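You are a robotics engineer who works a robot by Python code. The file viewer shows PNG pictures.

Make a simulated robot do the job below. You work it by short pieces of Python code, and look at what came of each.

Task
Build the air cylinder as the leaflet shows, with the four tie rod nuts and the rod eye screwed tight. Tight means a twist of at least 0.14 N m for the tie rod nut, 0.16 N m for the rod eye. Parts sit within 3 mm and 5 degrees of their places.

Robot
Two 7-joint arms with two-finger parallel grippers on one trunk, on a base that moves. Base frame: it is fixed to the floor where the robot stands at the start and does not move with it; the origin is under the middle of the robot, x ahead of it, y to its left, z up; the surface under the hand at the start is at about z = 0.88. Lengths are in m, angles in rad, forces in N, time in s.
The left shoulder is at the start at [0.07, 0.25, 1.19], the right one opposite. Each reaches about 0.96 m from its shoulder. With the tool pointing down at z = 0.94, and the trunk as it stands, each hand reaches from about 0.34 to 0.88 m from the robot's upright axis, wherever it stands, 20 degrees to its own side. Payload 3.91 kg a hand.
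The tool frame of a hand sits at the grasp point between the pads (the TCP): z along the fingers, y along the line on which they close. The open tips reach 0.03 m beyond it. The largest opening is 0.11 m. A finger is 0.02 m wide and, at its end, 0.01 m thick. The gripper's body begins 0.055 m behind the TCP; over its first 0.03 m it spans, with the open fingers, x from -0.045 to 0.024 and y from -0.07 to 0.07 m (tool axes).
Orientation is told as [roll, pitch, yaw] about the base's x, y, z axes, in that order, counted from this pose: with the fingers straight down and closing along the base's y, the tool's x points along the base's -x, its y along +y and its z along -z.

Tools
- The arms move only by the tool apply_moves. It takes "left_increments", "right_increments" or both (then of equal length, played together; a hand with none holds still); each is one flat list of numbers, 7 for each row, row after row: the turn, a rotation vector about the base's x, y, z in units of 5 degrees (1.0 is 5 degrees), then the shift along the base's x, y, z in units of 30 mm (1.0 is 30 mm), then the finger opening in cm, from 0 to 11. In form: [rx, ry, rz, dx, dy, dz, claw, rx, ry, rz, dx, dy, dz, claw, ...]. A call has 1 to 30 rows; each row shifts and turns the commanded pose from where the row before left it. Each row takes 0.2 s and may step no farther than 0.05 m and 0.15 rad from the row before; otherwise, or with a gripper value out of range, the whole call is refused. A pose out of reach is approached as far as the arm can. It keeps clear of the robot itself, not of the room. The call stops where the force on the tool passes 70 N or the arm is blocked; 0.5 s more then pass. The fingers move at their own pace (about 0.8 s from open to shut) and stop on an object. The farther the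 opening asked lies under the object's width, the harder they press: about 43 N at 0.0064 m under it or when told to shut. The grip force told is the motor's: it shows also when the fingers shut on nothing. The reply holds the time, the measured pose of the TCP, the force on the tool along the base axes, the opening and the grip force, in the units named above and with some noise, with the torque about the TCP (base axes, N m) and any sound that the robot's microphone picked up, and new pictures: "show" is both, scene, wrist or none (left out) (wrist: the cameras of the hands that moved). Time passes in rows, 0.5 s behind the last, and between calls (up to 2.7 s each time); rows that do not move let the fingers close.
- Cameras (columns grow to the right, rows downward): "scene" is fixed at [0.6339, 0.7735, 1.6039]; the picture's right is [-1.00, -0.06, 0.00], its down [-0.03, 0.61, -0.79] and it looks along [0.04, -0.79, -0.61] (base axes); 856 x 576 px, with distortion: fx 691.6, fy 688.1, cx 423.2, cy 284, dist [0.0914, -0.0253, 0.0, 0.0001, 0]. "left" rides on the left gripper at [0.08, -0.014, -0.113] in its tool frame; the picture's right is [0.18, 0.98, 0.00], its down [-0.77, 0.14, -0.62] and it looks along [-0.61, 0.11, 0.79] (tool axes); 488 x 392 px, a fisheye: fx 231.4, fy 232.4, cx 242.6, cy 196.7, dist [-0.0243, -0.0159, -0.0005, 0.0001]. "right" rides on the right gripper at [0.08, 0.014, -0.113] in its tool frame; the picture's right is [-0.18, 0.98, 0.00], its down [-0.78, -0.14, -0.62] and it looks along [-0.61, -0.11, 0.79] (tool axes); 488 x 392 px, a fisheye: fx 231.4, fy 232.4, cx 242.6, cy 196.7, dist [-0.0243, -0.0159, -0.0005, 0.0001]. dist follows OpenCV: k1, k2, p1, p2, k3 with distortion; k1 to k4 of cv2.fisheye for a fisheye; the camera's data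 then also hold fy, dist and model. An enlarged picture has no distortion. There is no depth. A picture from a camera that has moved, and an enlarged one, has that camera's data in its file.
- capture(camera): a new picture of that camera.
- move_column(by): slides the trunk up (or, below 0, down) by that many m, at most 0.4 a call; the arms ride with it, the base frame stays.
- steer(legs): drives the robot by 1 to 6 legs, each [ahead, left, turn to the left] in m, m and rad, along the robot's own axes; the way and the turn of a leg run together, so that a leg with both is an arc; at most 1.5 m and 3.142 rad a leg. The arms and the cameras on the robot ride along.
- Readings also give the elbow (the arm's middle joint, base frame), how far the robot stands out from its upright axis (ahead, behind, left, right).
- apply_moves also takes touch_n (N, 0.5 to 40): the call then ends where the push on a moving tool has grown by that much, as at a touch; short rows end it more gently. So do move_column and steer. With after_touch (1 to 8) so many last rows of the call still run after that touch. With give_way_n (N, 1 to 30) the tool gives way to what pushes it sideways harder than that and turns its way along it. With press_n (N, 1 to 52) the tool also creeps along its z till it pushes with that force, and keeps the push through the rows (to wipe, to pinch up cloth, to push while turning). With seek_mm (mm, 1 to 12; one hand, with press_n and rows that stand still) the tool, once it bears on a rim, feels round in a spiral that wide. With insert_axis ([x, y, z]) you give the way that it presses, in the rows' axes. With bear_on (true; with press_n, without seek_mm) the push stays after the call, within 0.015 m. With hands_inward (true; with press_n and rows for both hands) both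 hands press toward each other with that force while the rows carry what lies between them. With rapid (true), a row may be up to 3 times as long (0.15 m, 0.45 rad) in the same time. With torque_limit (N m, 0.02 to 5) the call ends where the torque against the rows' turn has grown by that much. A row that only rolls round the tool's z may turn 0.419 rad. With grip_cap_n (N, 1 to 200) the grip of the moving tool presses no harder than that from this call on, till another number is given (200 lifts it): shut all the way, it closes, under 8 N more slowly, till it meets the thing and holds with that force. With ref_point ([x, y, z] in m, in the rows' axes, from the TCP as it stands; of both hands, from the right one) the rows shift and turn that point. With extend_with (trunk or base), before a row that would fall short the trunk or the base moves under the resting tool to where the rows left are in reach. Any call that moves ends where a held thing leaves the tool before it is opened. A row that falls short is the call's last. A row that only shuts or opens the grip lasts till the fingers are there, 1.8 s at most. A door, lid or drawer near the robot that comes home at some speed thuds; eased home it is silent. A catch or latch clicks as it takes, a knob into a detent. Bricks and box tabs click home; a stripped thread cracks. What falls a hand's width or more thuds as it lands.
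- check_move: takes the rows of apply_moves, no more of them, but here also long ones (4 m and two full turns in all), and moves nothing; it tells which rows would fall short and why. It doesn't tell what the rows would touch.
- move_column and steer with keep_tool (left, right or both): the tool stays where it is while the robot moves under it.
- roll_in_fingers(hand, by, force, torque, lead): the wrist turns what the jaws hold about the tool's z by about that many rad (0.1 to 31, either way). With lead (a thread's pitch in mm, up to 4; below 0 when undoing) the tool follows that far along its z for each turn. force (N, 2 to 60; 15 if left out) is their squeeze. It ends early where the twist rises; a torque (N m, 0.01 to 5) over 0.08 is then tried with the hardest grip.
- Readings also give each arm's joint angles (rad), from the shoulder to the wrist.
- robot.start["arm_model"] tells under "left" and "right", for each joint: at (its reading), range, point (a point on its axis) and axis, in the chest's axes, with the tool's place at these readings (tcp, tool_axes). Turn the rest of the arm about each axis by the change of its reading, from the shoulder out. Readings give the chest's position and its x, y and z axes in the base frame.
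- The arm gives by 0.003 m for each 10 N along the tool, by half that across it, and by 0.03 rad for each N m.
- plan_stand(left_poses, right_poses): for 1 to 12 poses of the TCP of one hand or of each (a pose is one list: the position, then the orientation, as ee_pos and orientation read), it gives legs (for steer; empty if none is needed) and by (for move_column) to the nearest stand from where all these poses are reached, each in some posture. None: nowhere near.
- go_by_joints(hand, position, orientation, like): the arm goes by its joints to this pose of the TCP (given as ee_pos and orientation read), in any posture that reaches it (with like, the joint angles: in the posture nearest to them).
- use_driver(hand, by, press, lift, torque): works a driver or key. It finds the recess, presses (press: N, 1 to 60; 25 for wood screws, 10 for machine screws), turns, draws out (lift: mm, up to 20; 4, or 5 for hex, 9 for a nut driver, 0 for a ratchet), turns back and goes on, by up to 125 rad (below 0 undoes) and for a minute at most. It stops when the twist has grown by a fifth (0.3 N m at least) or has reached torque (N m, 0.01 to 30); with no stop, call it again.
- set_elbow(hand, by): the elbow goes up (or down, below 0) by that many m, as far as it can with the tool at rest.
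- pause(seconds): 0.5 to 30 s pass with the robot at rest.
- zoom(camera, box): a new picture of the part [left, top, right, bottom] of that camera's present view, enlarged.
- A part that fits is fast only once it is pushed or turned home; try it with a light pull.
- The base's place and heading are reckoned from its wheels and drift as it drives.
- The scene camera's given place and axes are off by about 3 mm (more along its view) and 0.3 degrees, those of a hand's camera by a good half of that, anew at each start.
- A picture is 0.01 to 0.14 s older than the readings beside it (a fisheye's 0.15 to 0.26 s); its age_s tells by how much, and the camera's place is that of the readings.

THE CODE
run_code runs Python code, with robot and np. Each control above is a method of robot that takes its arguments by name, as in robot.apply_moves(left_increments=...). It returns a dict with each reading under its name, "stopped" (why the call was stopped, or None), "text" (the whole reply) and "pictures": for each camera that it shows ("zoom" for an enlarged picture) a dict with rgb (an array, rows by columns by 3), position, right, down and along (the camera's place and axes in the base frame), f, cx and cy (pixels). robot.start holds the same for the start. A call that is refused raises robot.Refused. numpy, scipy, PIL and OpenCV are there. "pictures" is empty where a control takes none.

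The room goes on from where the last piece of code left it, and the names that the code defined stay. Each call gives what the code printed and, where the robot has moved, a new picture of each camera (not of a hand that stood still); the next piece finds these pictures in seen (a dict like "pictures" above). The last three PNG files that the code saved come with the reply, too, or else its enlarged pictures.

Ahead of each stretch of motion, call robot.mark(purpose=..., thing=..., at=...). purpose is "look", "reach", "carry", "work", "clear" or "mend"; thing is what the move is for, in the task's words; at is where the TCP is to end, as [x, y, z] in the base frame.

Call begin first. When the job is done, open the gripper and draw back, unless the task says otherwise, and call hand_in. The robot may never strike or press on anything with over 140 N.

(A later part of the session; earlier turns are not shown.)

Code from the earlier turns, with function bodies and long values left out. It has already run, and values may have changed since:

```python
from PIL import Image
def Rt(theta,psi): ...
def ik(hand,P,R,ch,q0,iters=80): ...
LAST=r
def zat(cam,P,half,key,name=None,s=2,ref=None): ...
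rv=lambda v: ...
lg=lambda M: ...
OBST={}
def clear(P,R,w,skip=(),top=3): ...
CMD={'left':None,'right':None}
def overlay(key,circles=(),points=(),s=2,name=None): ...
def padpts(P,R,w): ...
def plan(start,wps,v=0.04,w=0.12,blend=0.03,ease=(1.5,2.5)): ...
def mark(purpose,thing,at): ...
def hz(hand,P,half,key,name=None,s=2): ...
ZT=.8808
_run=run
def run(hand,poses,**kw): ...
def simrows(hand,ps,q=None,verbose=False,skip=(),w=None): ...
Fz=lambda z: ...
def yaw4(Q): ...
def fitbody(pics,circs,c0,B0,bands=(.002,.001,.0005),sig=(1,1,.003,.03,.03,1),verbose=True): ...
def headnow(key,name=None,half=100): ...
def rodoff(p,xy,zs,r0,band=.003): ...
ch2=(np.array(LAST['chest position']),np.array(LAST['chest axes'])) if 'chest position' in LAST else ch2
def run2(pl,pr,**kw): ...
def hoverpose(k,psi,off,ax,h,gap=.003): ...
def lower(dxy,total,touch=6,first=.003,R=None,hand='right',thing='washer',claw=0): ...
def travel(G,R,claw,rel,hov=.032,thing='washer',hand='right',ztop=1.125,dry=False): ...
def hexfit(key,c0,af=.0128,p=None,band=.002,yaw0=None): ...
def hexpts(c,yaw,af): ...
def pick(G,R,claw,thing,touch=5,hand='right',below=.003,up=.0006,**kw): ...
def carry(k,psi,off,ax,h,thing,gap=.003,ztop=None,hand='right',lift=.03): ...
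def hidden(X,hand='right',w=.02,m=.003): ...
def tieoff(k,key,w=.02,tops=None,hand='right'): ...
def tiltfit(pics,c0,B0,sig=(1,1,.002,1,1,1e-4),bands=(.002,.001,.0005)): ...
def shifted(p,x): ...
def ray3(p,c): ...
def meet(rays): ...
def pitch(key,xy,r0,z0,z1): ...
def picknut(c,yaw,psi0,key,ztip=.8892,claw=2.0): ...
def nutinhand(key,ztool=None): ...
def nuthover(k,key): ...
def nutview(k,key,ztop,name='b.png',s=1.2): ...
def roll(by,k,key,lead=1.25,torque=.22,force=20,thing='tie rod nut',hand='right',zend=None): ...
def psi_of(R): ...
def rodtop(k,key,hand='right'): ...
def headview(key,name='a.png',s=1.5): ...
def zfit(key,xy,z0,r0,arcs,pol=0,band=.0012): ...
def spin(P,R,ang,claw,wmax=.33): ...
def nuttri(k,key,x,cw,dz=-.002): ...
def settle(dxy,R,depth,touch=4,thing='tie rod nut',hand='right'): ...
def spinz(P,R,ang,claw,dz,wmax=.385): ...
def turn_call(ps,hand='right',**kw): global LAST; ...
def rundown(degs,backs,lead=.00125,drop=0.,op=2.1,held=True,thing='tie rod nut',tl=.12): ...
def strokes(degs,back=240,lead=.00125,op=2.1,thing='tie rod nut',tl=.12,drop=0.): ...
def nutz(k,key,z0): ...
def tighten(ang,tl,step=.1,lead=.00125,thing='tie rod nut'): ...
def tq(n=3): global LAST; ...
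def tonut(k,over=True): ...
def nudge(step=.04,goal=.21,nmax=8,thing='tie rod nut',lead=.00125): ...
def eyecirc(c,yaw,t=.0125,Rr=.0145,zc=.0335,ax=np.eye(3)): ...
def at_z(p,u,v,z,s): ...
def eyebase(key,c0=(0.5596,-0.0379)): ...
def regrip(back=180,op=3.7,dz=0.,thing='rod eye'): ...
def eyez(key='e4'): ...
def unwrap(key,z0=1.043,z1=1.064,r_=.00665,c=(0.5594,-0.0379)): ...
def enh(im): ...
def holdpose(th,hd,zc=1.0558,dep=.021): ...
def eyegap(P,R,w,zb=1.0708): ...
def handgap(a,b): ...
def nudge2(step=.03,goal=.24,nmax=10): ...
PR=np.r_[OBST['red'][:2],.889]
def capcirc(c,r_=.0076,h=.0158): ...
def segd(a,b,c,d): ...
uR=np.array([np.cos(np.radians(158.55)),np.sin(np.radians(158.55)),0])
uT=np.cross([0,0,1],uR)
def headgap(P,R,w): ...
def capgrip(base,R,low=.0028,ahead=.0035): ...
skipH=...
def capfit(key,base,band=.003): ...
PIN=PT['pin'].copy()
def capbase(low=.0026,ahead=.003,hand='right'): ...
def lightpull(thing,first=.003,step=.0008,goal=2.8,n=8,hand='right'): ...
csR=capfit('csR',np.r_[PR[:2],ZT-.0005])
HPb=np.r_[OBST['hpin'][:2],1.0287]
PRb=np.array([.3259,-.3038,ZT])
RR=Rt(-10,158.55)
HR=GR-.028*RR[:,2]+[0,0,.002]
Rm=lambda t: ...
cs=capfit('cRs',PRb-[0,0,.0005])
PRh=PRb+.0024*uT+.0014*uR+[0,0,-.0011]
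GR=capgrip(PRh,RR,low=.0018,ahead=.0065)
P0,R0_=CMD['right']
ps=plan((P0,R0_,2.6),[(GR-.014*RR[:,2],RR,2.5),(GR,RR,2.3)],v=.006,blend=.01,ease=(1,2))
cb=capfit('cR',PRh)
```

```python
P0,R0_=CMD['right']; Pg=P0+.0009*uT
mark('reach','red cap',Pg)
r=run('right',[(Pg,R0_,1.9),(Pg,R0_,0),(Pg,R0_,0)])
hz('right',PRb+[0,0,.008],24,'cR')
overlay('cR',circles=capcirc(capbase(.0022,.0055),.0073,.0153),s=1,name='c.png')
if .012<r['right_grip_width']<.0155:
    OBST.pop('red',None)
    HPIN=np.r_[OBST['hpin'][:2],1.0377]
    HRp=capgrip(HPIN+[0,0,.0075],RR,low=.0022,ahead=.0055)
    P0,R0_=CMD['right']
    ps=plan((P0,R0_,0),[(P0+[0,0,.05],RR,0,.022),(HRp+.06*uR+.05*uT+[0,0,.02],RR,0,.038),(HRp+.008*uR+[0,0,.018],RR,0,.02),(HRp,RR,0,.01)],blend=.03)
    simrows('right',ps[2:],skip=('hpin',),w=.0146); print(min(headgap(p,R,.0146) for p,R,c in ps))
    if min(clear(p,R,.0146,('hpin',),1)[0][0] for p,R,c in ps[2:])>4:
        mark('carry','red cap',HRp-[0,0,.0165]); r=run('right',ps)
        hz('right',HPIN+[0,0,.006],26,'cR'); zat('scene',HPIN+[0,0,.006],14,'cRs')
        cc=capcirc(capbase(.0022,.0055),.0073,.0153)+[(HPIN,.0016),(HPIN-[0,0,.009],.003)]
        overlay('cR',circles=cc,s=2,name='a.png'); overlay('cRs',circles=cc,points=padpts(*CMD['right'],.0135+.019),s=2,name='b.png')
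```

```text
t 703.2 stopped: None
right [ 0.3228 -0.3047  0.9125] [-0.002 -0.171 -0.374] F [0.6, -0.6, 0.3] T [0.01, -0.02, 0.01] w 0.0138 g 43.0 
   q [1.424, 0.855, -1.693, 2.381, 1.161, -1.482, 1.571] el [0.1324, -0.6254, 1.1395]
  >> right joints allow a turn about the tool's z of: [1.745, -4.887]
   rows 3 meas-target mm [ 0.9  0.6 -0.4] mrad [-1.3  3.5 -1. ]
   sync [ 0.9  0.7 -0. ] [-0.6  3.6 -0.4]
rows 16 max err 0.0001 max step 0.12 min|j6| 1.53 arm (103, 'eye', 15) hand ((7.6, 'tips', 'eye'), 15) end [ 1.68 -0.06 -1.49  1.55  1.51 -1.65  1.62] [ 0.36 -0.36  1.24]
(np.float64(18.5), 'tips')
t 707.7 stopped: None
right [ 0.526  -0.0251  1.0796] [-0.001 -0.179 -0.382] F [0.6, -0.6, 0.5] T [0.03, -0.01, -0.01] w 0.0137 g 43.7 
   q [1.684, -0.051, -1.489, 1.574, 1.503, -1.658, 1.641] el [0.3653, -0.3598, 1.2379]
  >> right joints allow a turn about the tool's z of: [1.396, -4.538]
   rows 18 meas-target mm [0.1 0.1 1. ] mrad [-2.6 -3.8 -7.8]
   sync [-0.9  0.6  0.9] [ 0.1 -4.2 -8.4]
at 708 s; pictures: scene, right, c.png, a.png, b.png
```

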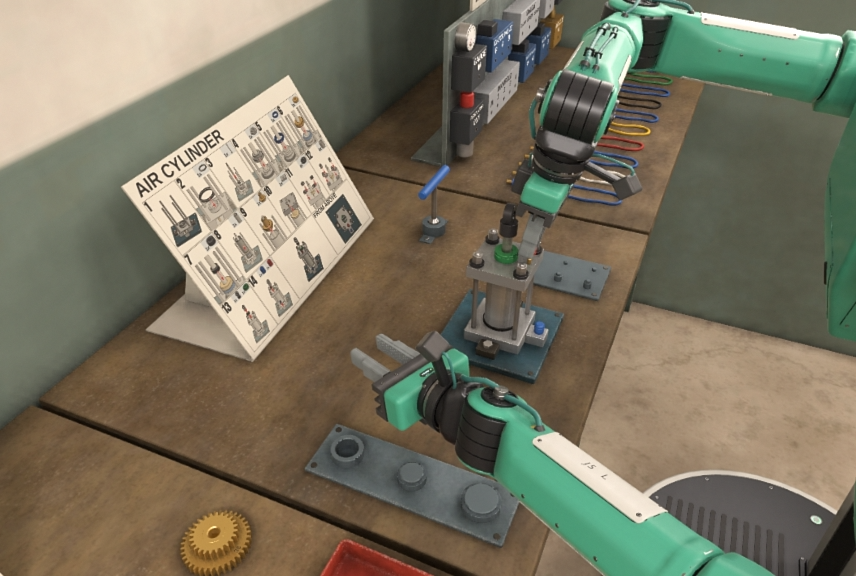

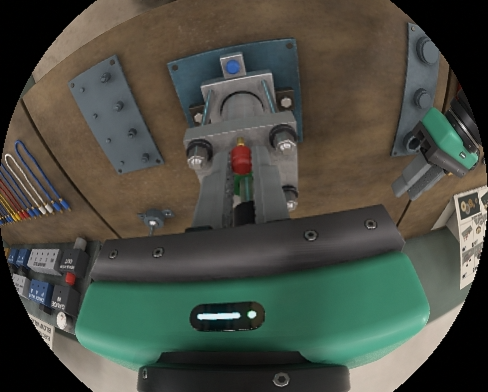

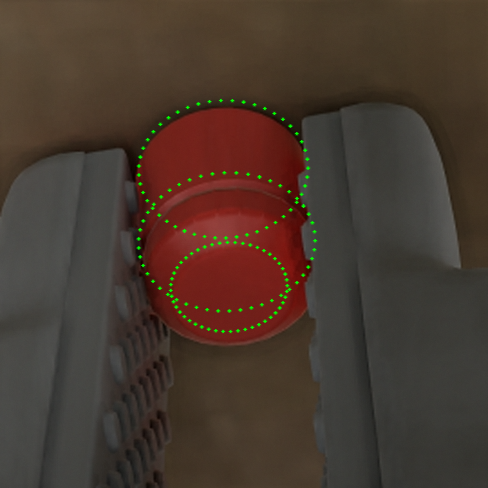

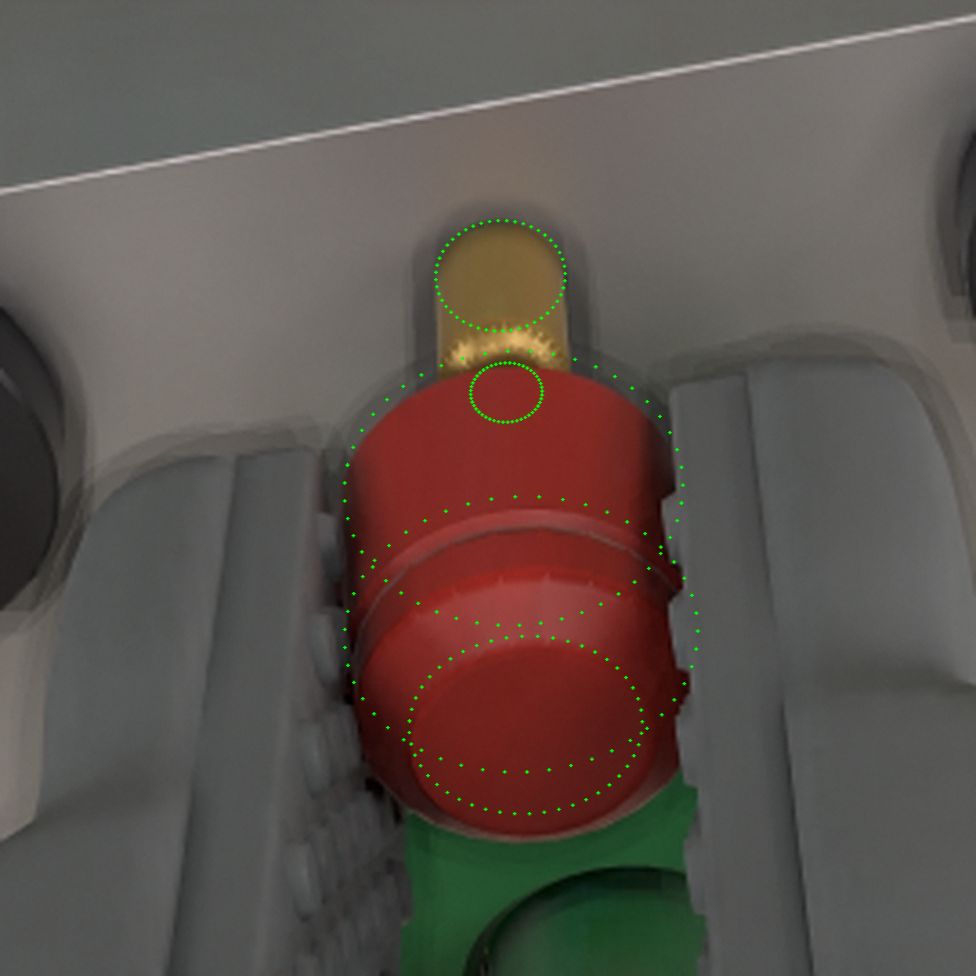

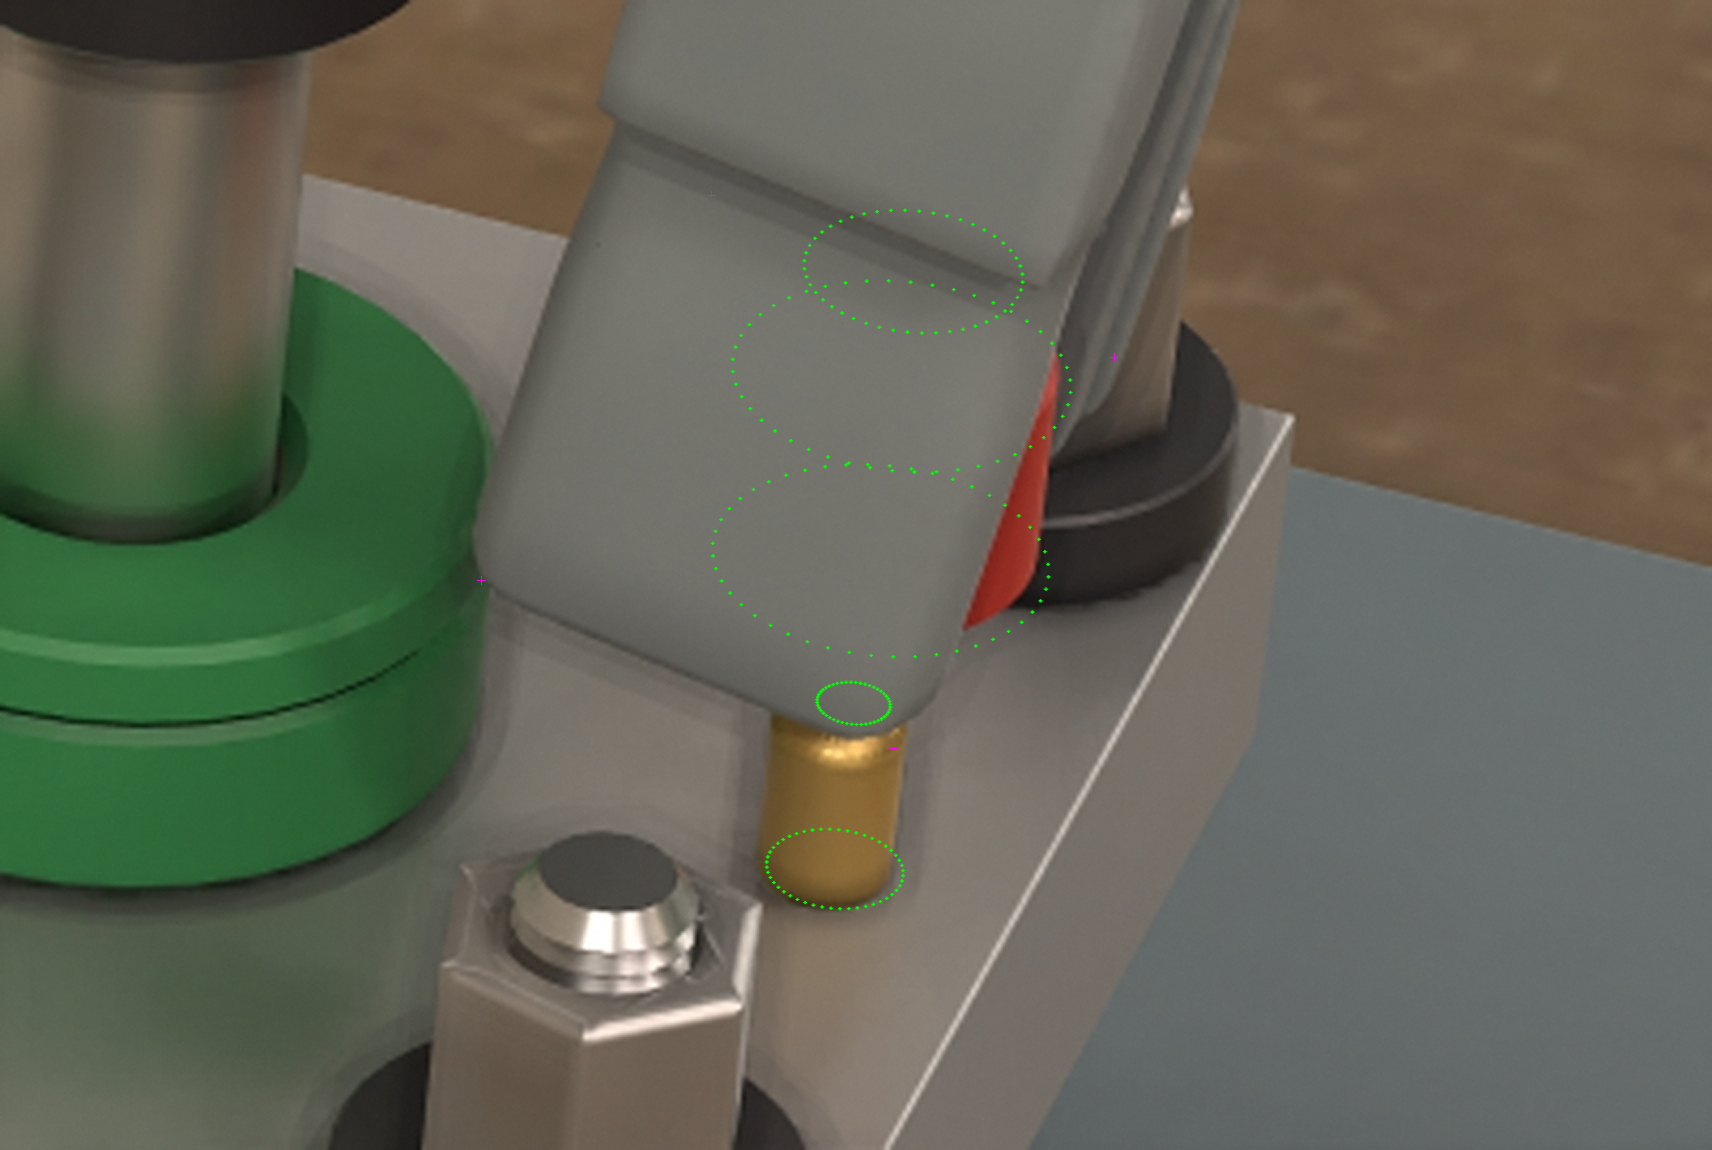

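```python
r=settle((-.0003*uR)[:2],CMD['right'][1],.0165,touch=5,thing='red cap')
print('base',capbase(.0017,.0060),HPIN)
def redview():
    hz('right',HPIN,26,'cR'); zat('scene',HPIN,14,'cRs')
    cc=capcirc(capbase(.0018,.0060),.0073,.0153)+[(HPIN-[0,0,.009],.003),(HPIN-[0,0,.009],.0073)]
    overlay('cR',circles=cc,s=2,name='a.png'); overlay('cRs',circles=cc,s=1,name='b.png')
redview()
```

```text
t 710.5 stopped: stopped in row 12 (right hand): the force on the tool changed by as much as was asked; the commanded pose now lies on the row's line, as far along as the tool got
right [ 0.5257 -0.0255  1.0641] [ 0.001 -0.177 -0.382] F [-0.5, 1.3, 1.2] T [0.07, 0.02, 0.02] w 0.0137 g 42.9 
   q [1.66, -0.049, -1.504, 1.578, 1.48, -1.642, 1.642] el [0.3638, -0.362, 1.2296]
  >> right joints allow a turn about the tool's z of: [1.396, -4.538]
   rows 12 meas-target mm [-0.  -0.5  6. ] mrad [-0.  -0.4 -2.8]
   sync [ 0.2 -0.2 -0.2] [ 0.8 -0.8 -2.9]
down [  0.2  -0.6 -15. ] expected 16.5
base [ 0.5276 -0.0257  1.0311] [ 0.5271 -0.0257  1.0377]
at 711 s; pictures: scene, right, a.png, b.png
```

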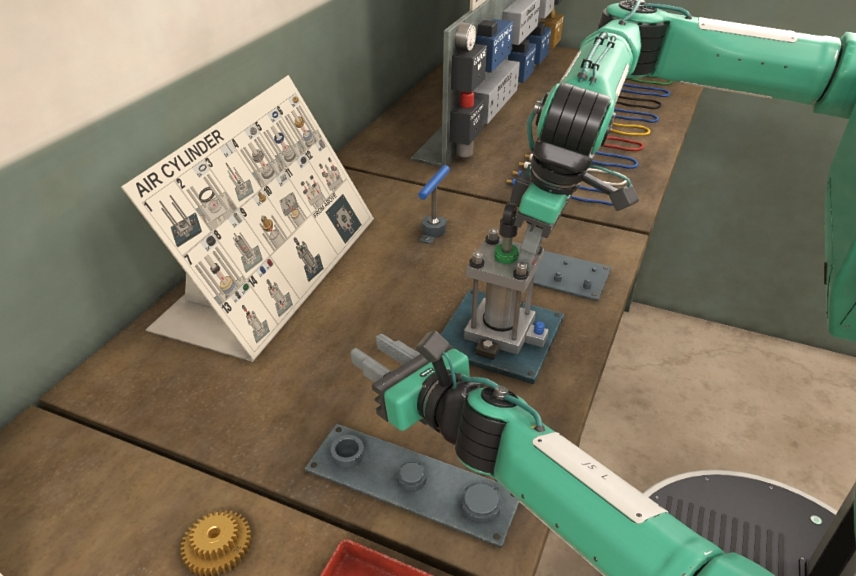

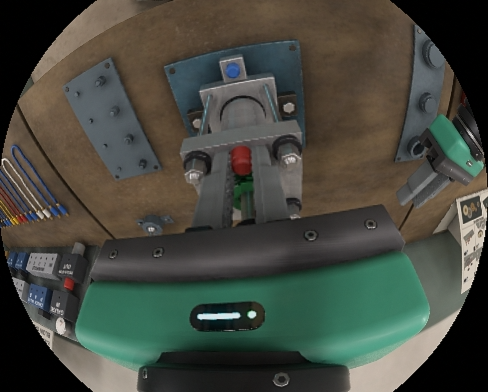

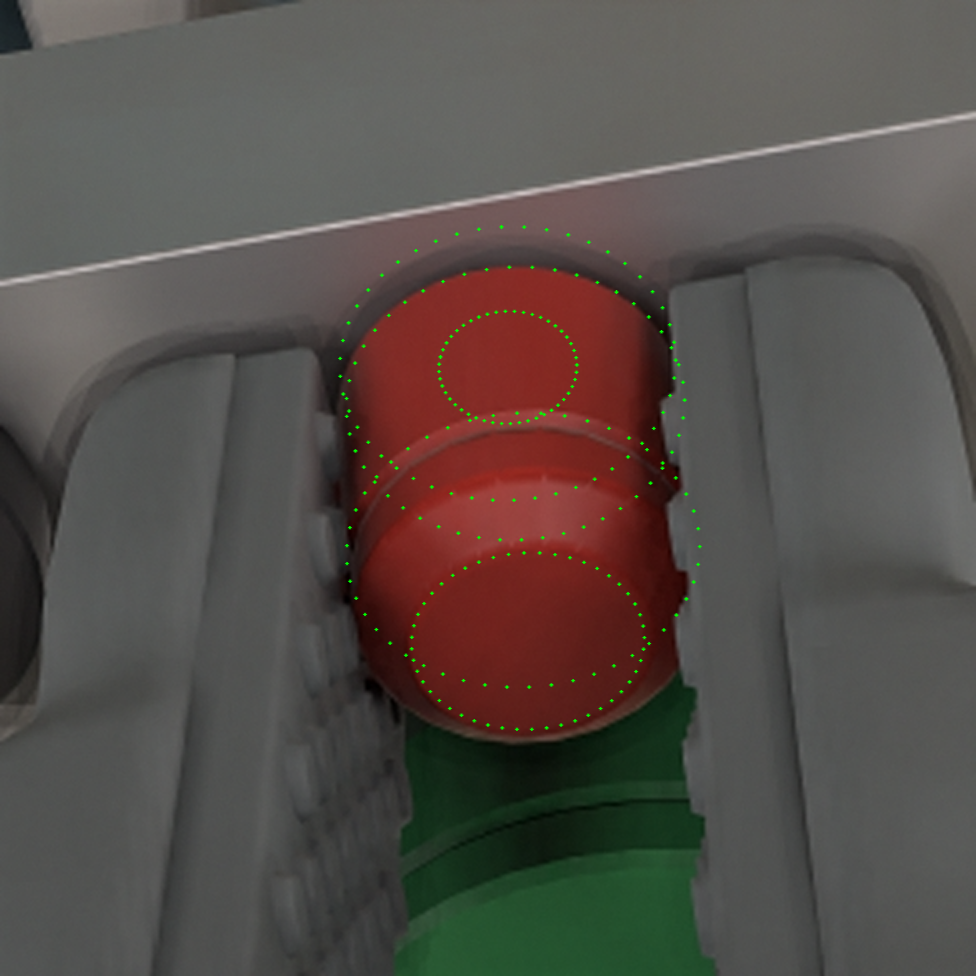

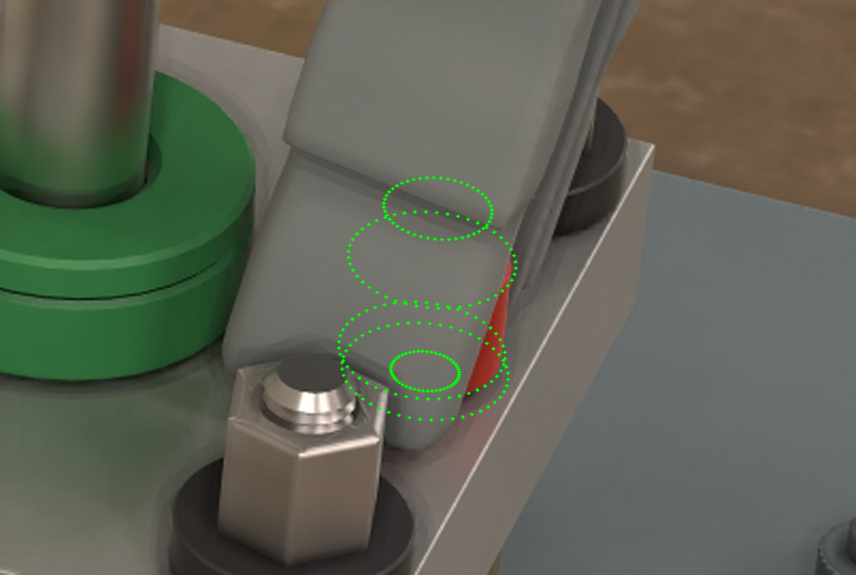

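```python
P0,R0_=CMD['right']; mark('work','red cap',P0-[0,0,.0025])
r=_run('right',[(P0,R0_,0)]*8,press_n=14,insert_axis=[0,0,-1])
print('base',capbase(.0018,.0060)); redview()
```

```text
t 712.3 stopped: None
right [ 0.5251 -0.0259  1.0633] [ 0.004 -0.177 -0.383] F [-1.6, 1.2, 14.0] T [0.03, 0.11, 0.01] w 0.0137 g 43.1 
   q [1.656, -0.049, -1.504, 1.578, 1.477, -1.641, 1.642] el [0.361, -0.3625, 1.2252]
  >> right joints allow a turn about the tool's z of: [1.396, -4.538] | heard: snap
   rows 8 meas-target mm [-0.8 -0.8 -0.7] mrad [ 2.3 -1.  -1.7]
base [ 0.5268 -0.0265  1.0303]
at 712 s; pictures: scene, a.png, b.png
```

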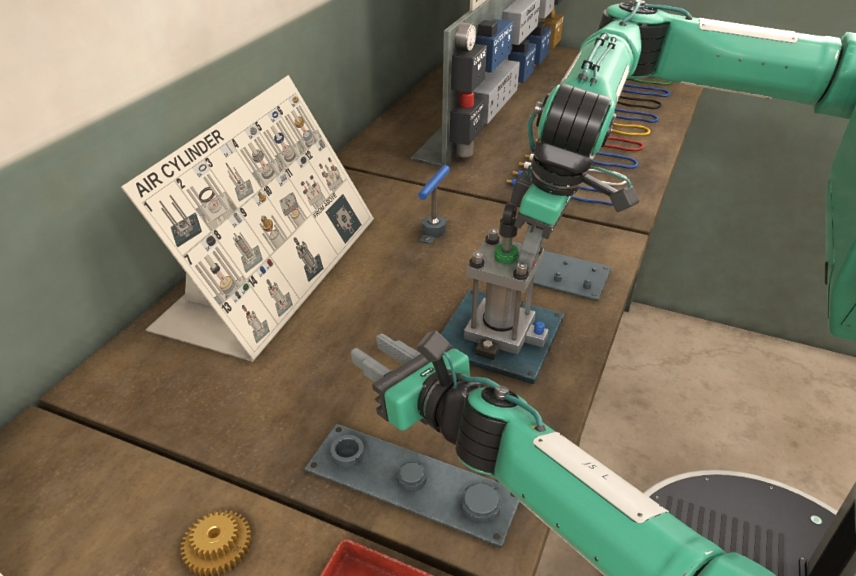

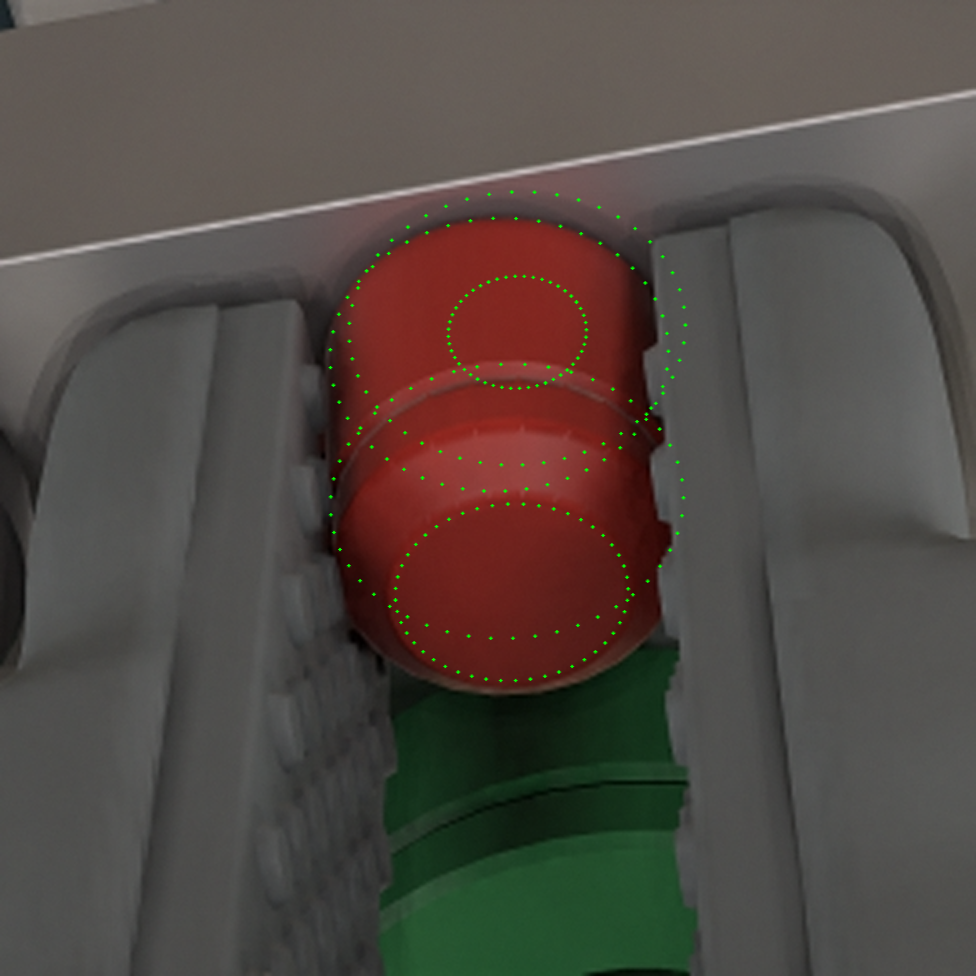

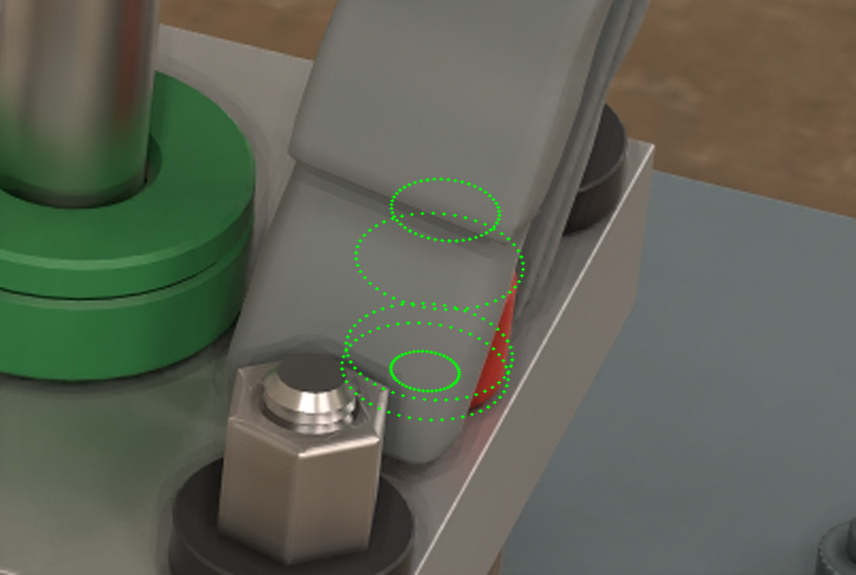

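```python
r=lightpull('red cap',first=.0042,step=.0008,n=8)
redview()
```

```text
(4.2, [0.3, 3.3, 5.5], np.float64(0.1), [])
(5.0, [-0.5, 2.5, 2.4], np.float64(0.1), [])
(5.8, [0.0, 2.6, 2.3], np.float64(0.1), [])
(6.6, [-0.9, 0.9, 0.8], np.float64(0.1), [])
(7.4, [-2.6, 2.3, -2.4], np.float64(0.1), [])
(8.2, [-1.6, 2.3, -4.7], np.float64(0.1), [])
at 716 s; pictures: scene, a.png, b.png
```

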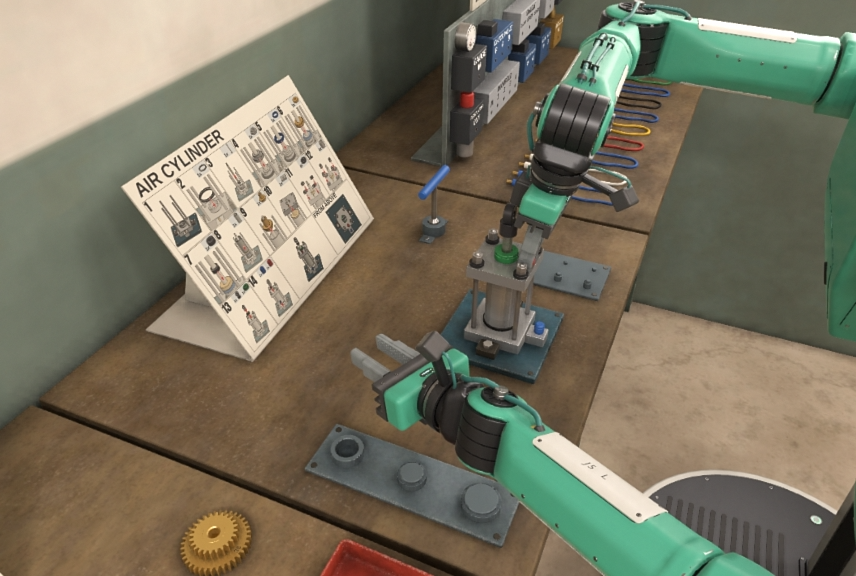

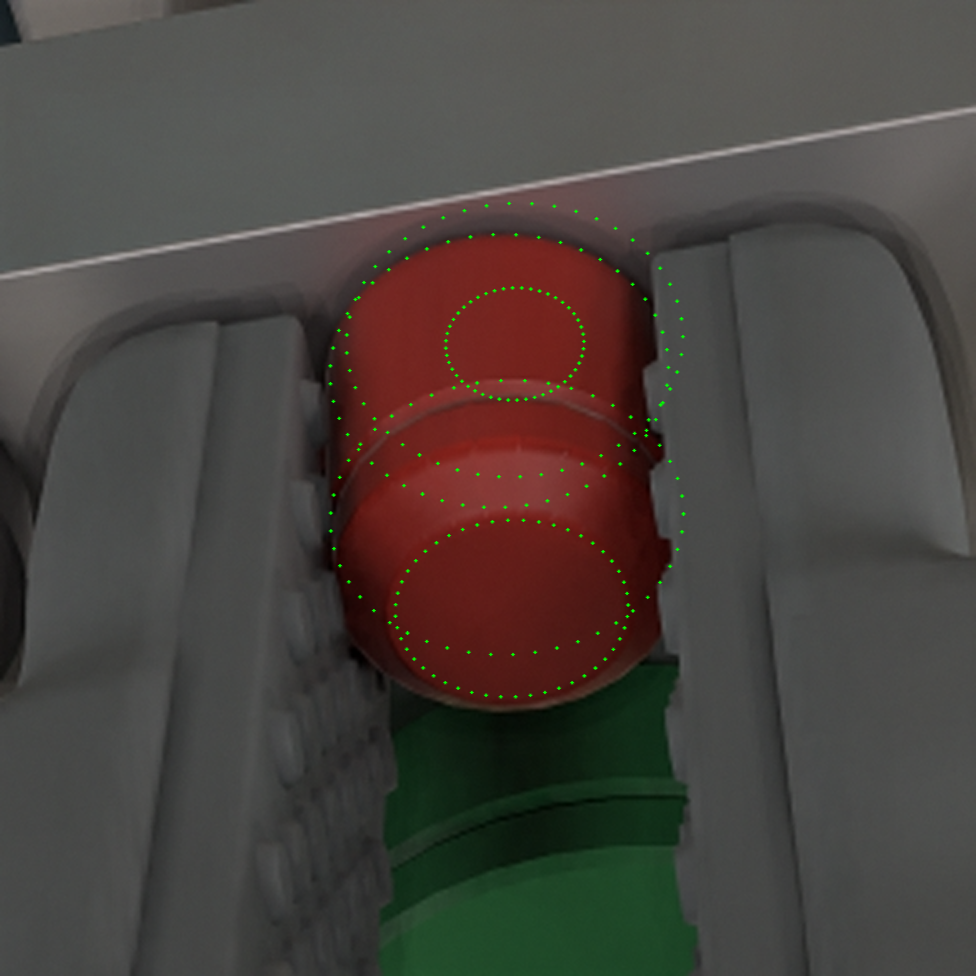

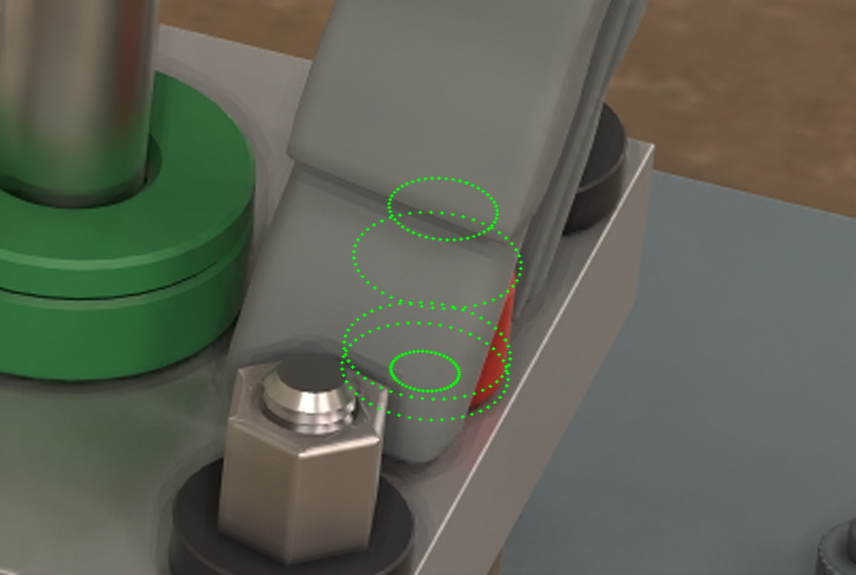

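```python
OBST['redon']=(*HPIN[:2],.0074,1.045)
P0,R0_=CMD['right']; PE=np.array([.43,-.16,1.14])
ps=[(P0,R0_,2.0)]+plan((P0,R0_,2.0),[(P0-.035*R0_[:,2],R0_,2.0,.016),(P0+.045*uR+.025*uT+[0,0,.07],R0_,3.5,.03),(PE,R0_,5.,.035)],blend=.02)
simrows('right',ps[3:],skip=('hpin',)); print([clear(p,R,c/100,('hpin','redon'),1)[0] for p,R,c in ps[:8]])
mark('clear','red cap',PE); r=run('right',ps)
zat('scene',Fz(1.0),75,'F0','a.png',s=2)
zat('scene',Fz(1.06),36,'F1','b.png',s=2)
hz('left',Fz(.985),75,'F2','c.png',s=2)
```

```text
rows 8 max err 0.0001 max step 0.08 min|j6| 1.69 arm (127, 'eye', 0) hand ((18.3, 'tips', 'eye'), 0) end [ 1.73  0.33 -1.35  1.98  1.64 -1.77  1.68] [ 0.29 -0.5   1.26]
[(1.2, 'tips', 'watNR'), (4.0, 'tips', 'nuttNR'), (8.1, 'tips', 'nuttNR'), (18.3, 'tips', 'eye'), (35.2, 'tips', 'eye'), (50.7, 'tips', 'eye'), (61.3, 'tips', 'eye'), (75.7, 'tips', 'tNR')]
t 719.5 stopped: None
right [ 0.4293 -0.1615  1.1412] [-0.003 -0.177 -0.373] F [0.0, 0.6, 0.2] T [0.01, 0.02, -0.01] w 0.0529 g 0.0 
   q [1.778, 0.342, -1.403, 1.995, 1.67, -1.726, 1.676] el [0.2856, -0.5005, 1.2762]
  >> right joints allow a turn about the tool's z of: [1.396, -4.538]
   rows 11 meas-target mm [-0.7 -1.5  1.2] mrad [-4.1  1.5  7.1]
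   sync [-0.9 -0.2  1.1] [-3.7  2.5  7. ]
at 719 s; pictures: scene, right, a.png, b.png, c.png
```

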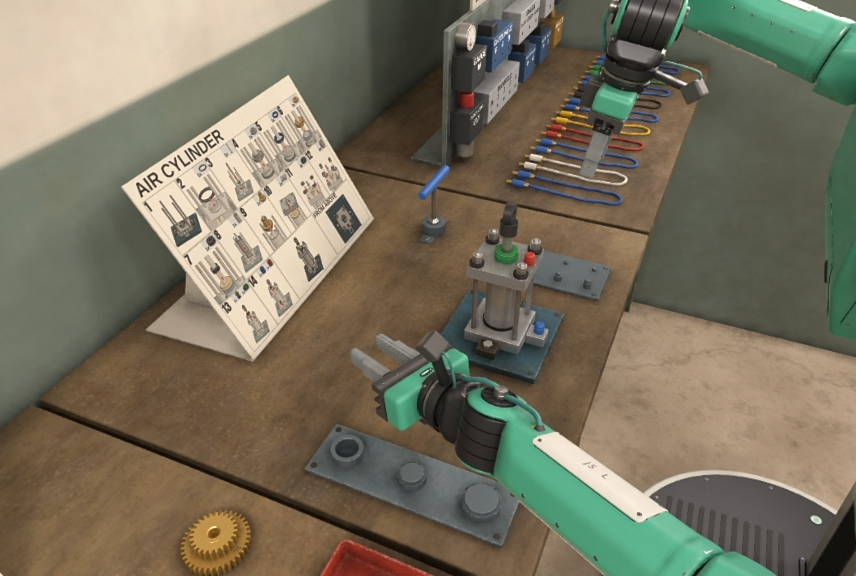

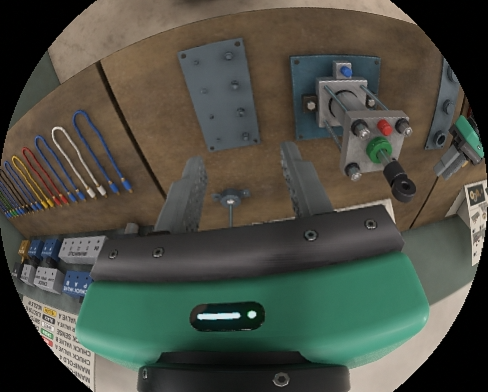

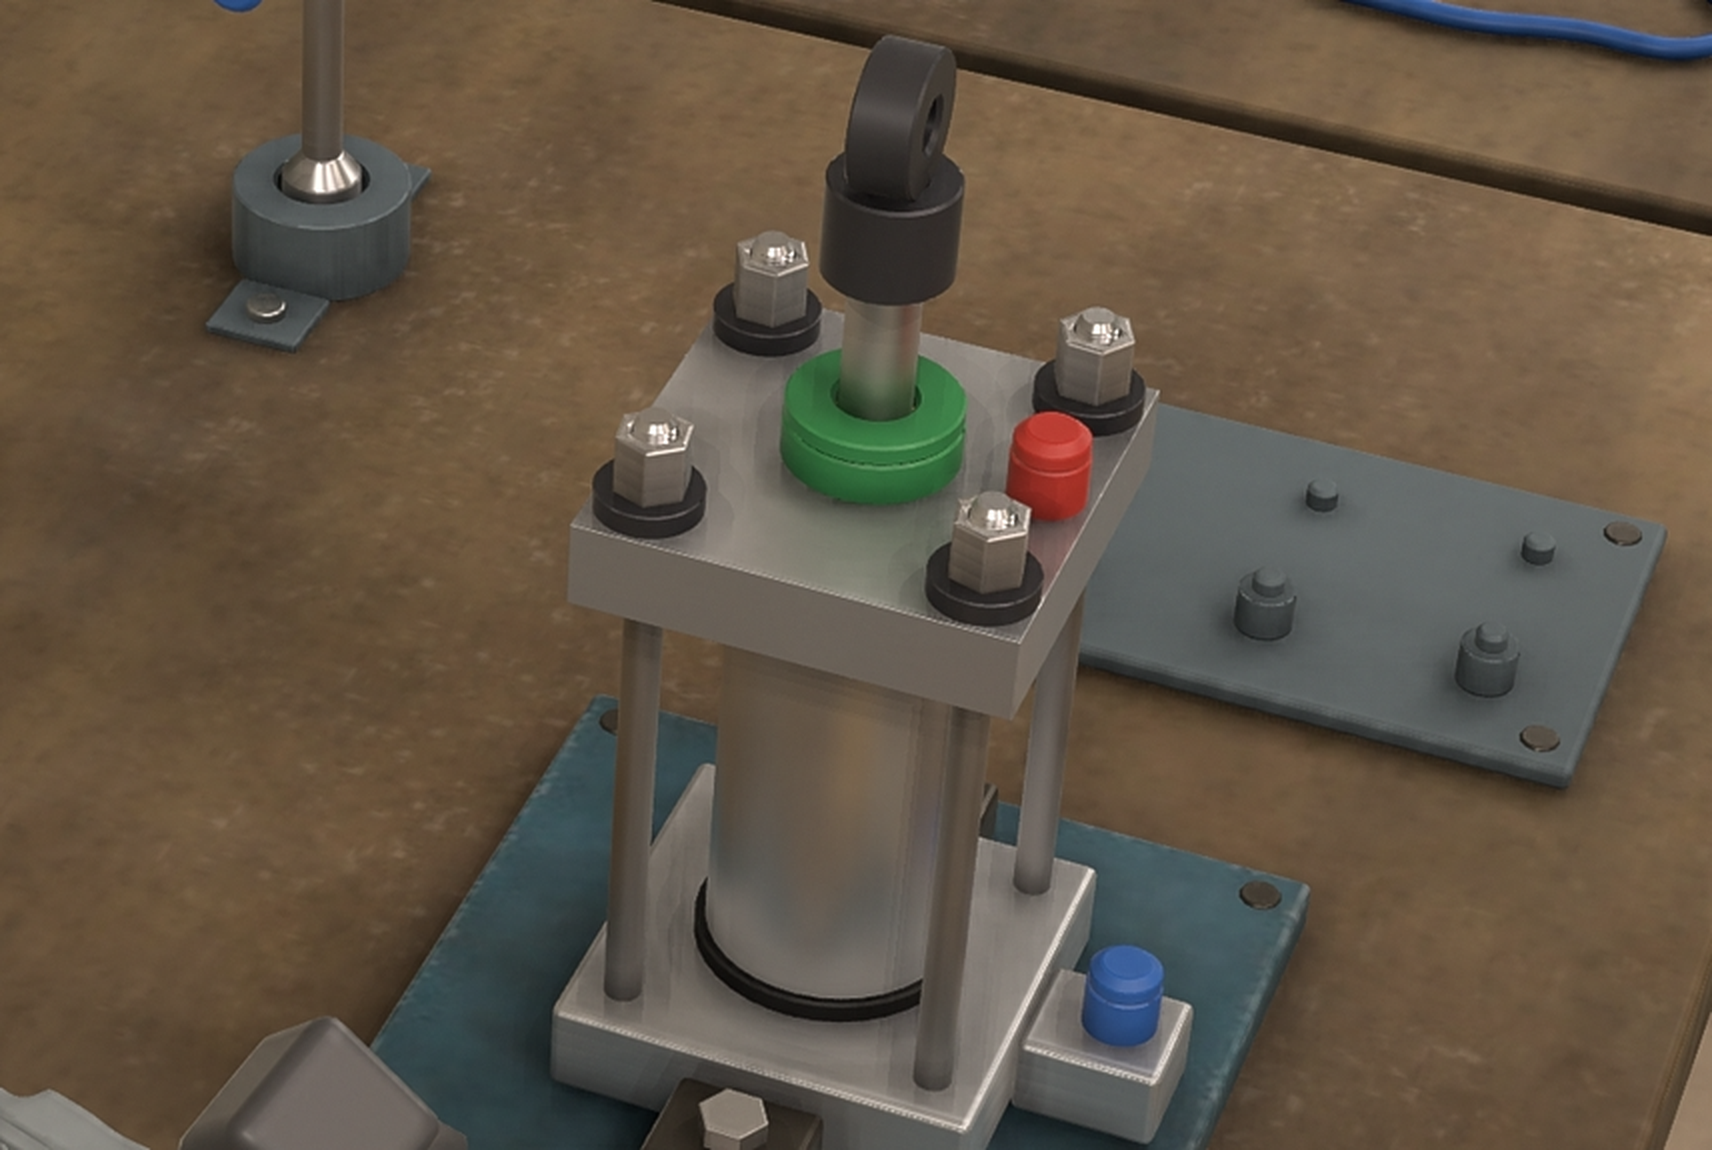

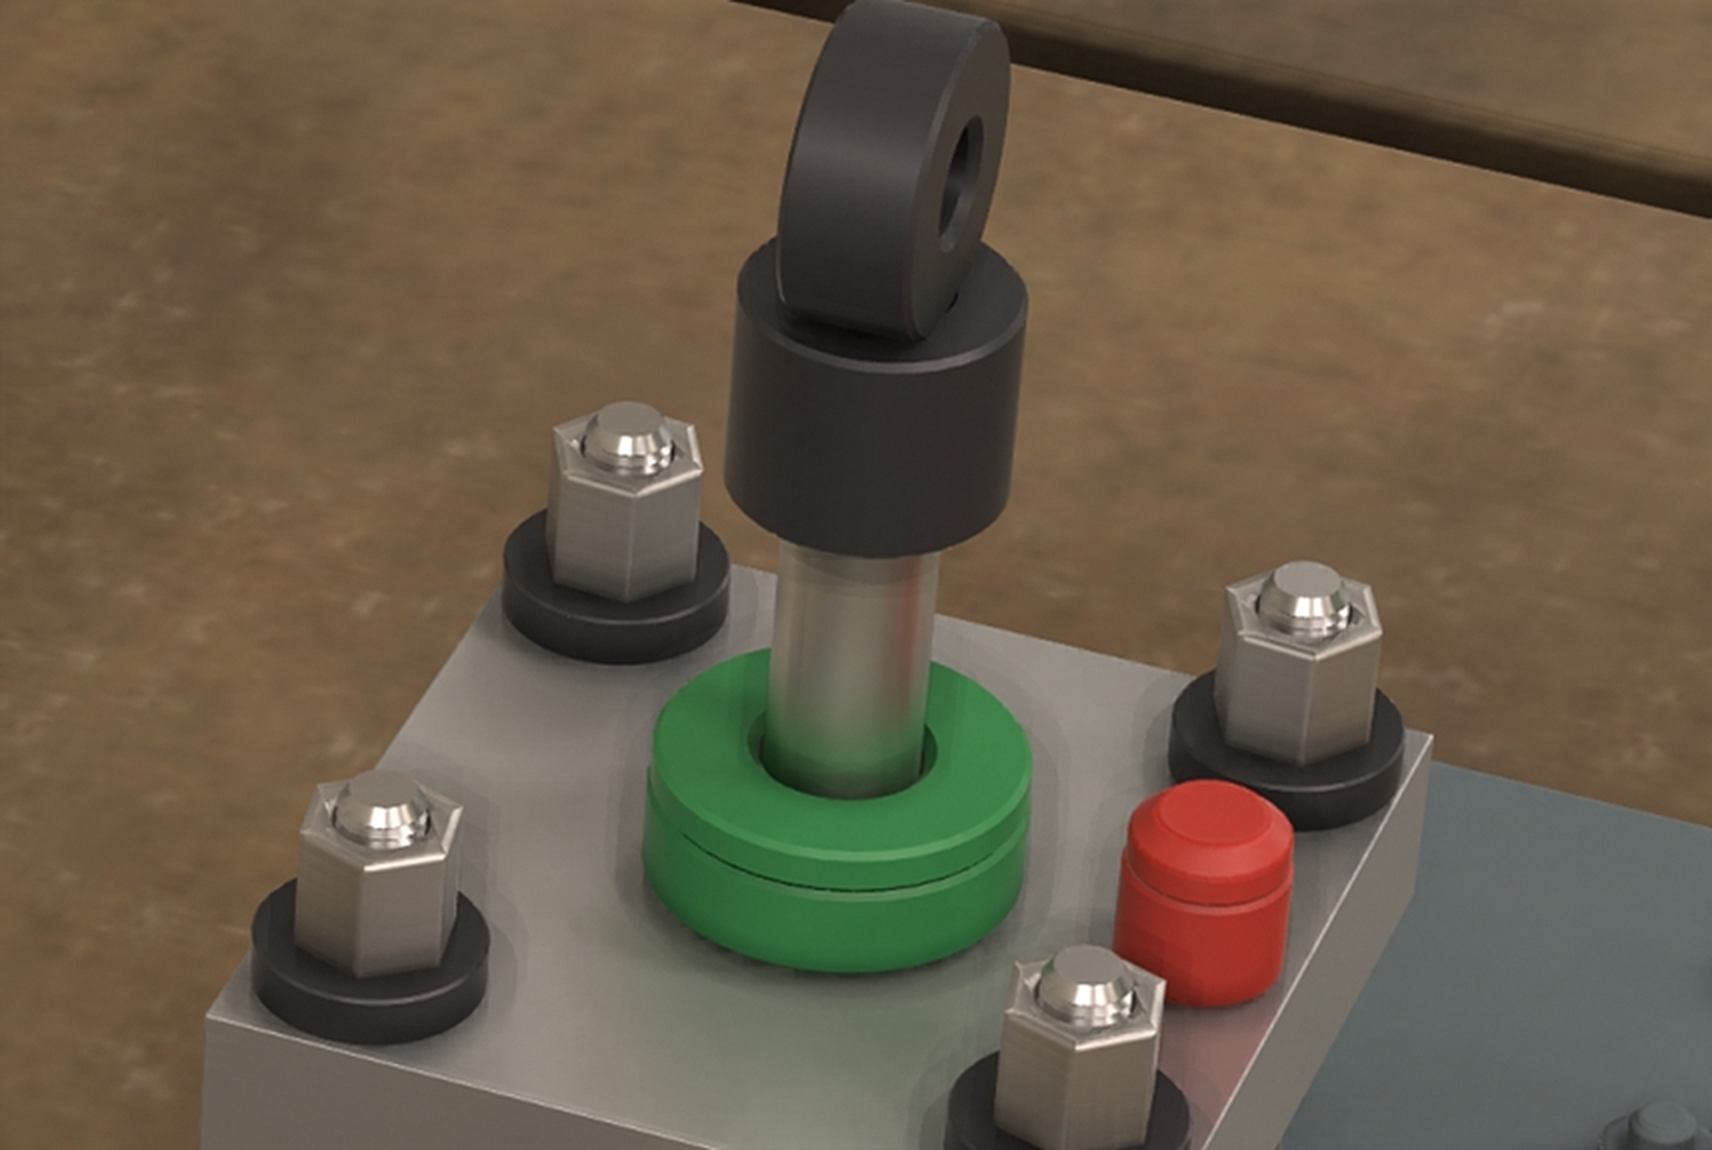

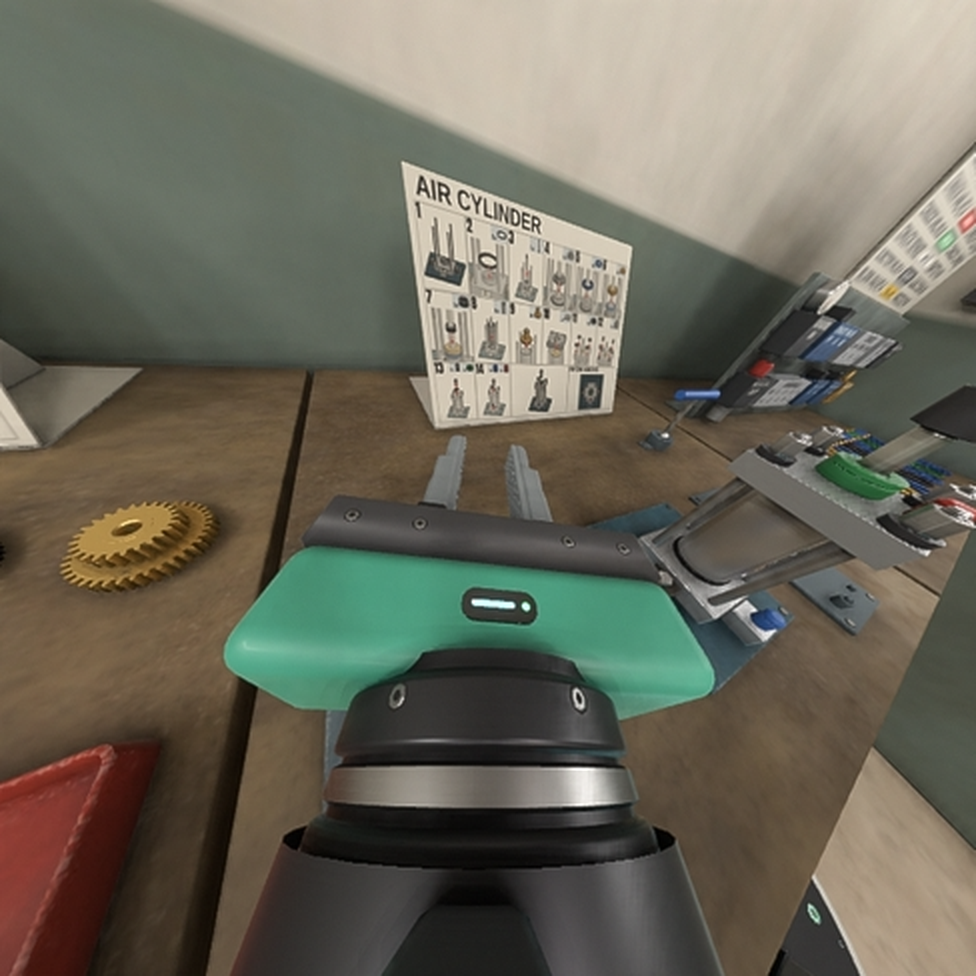

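```python
s0=robot.start['pictures']['scene']['rgb']; s1=robot.capture(camera='scene')['pictures']['scene']['rgb']
Image.fromarray(np.vstack([s0,s1])).save('a.png')
print('eye base',eyez('e9'))
for n,b in (('red',np.r_[HPIN[:2],1.0287]),('blue',PIN-[0,0,.0088])):
    zat('scene',b+[0,0,.008],14,'z'+n); capfit('z'+n,b-[0,0,.0005])
hz('right',Fz(1.02),62,'F3','b.png',s=2)
```

```text
eye base 1.0708
eye base 1.0708
zred top off mm [ 0.12 -1.3 ] r 4.9 0.10625852083585147 90
zblue top off mm [-0.29 -1.07] r 4.89 0.10553832404040438 90
at 719 s; pictures: a.png, b.png
```

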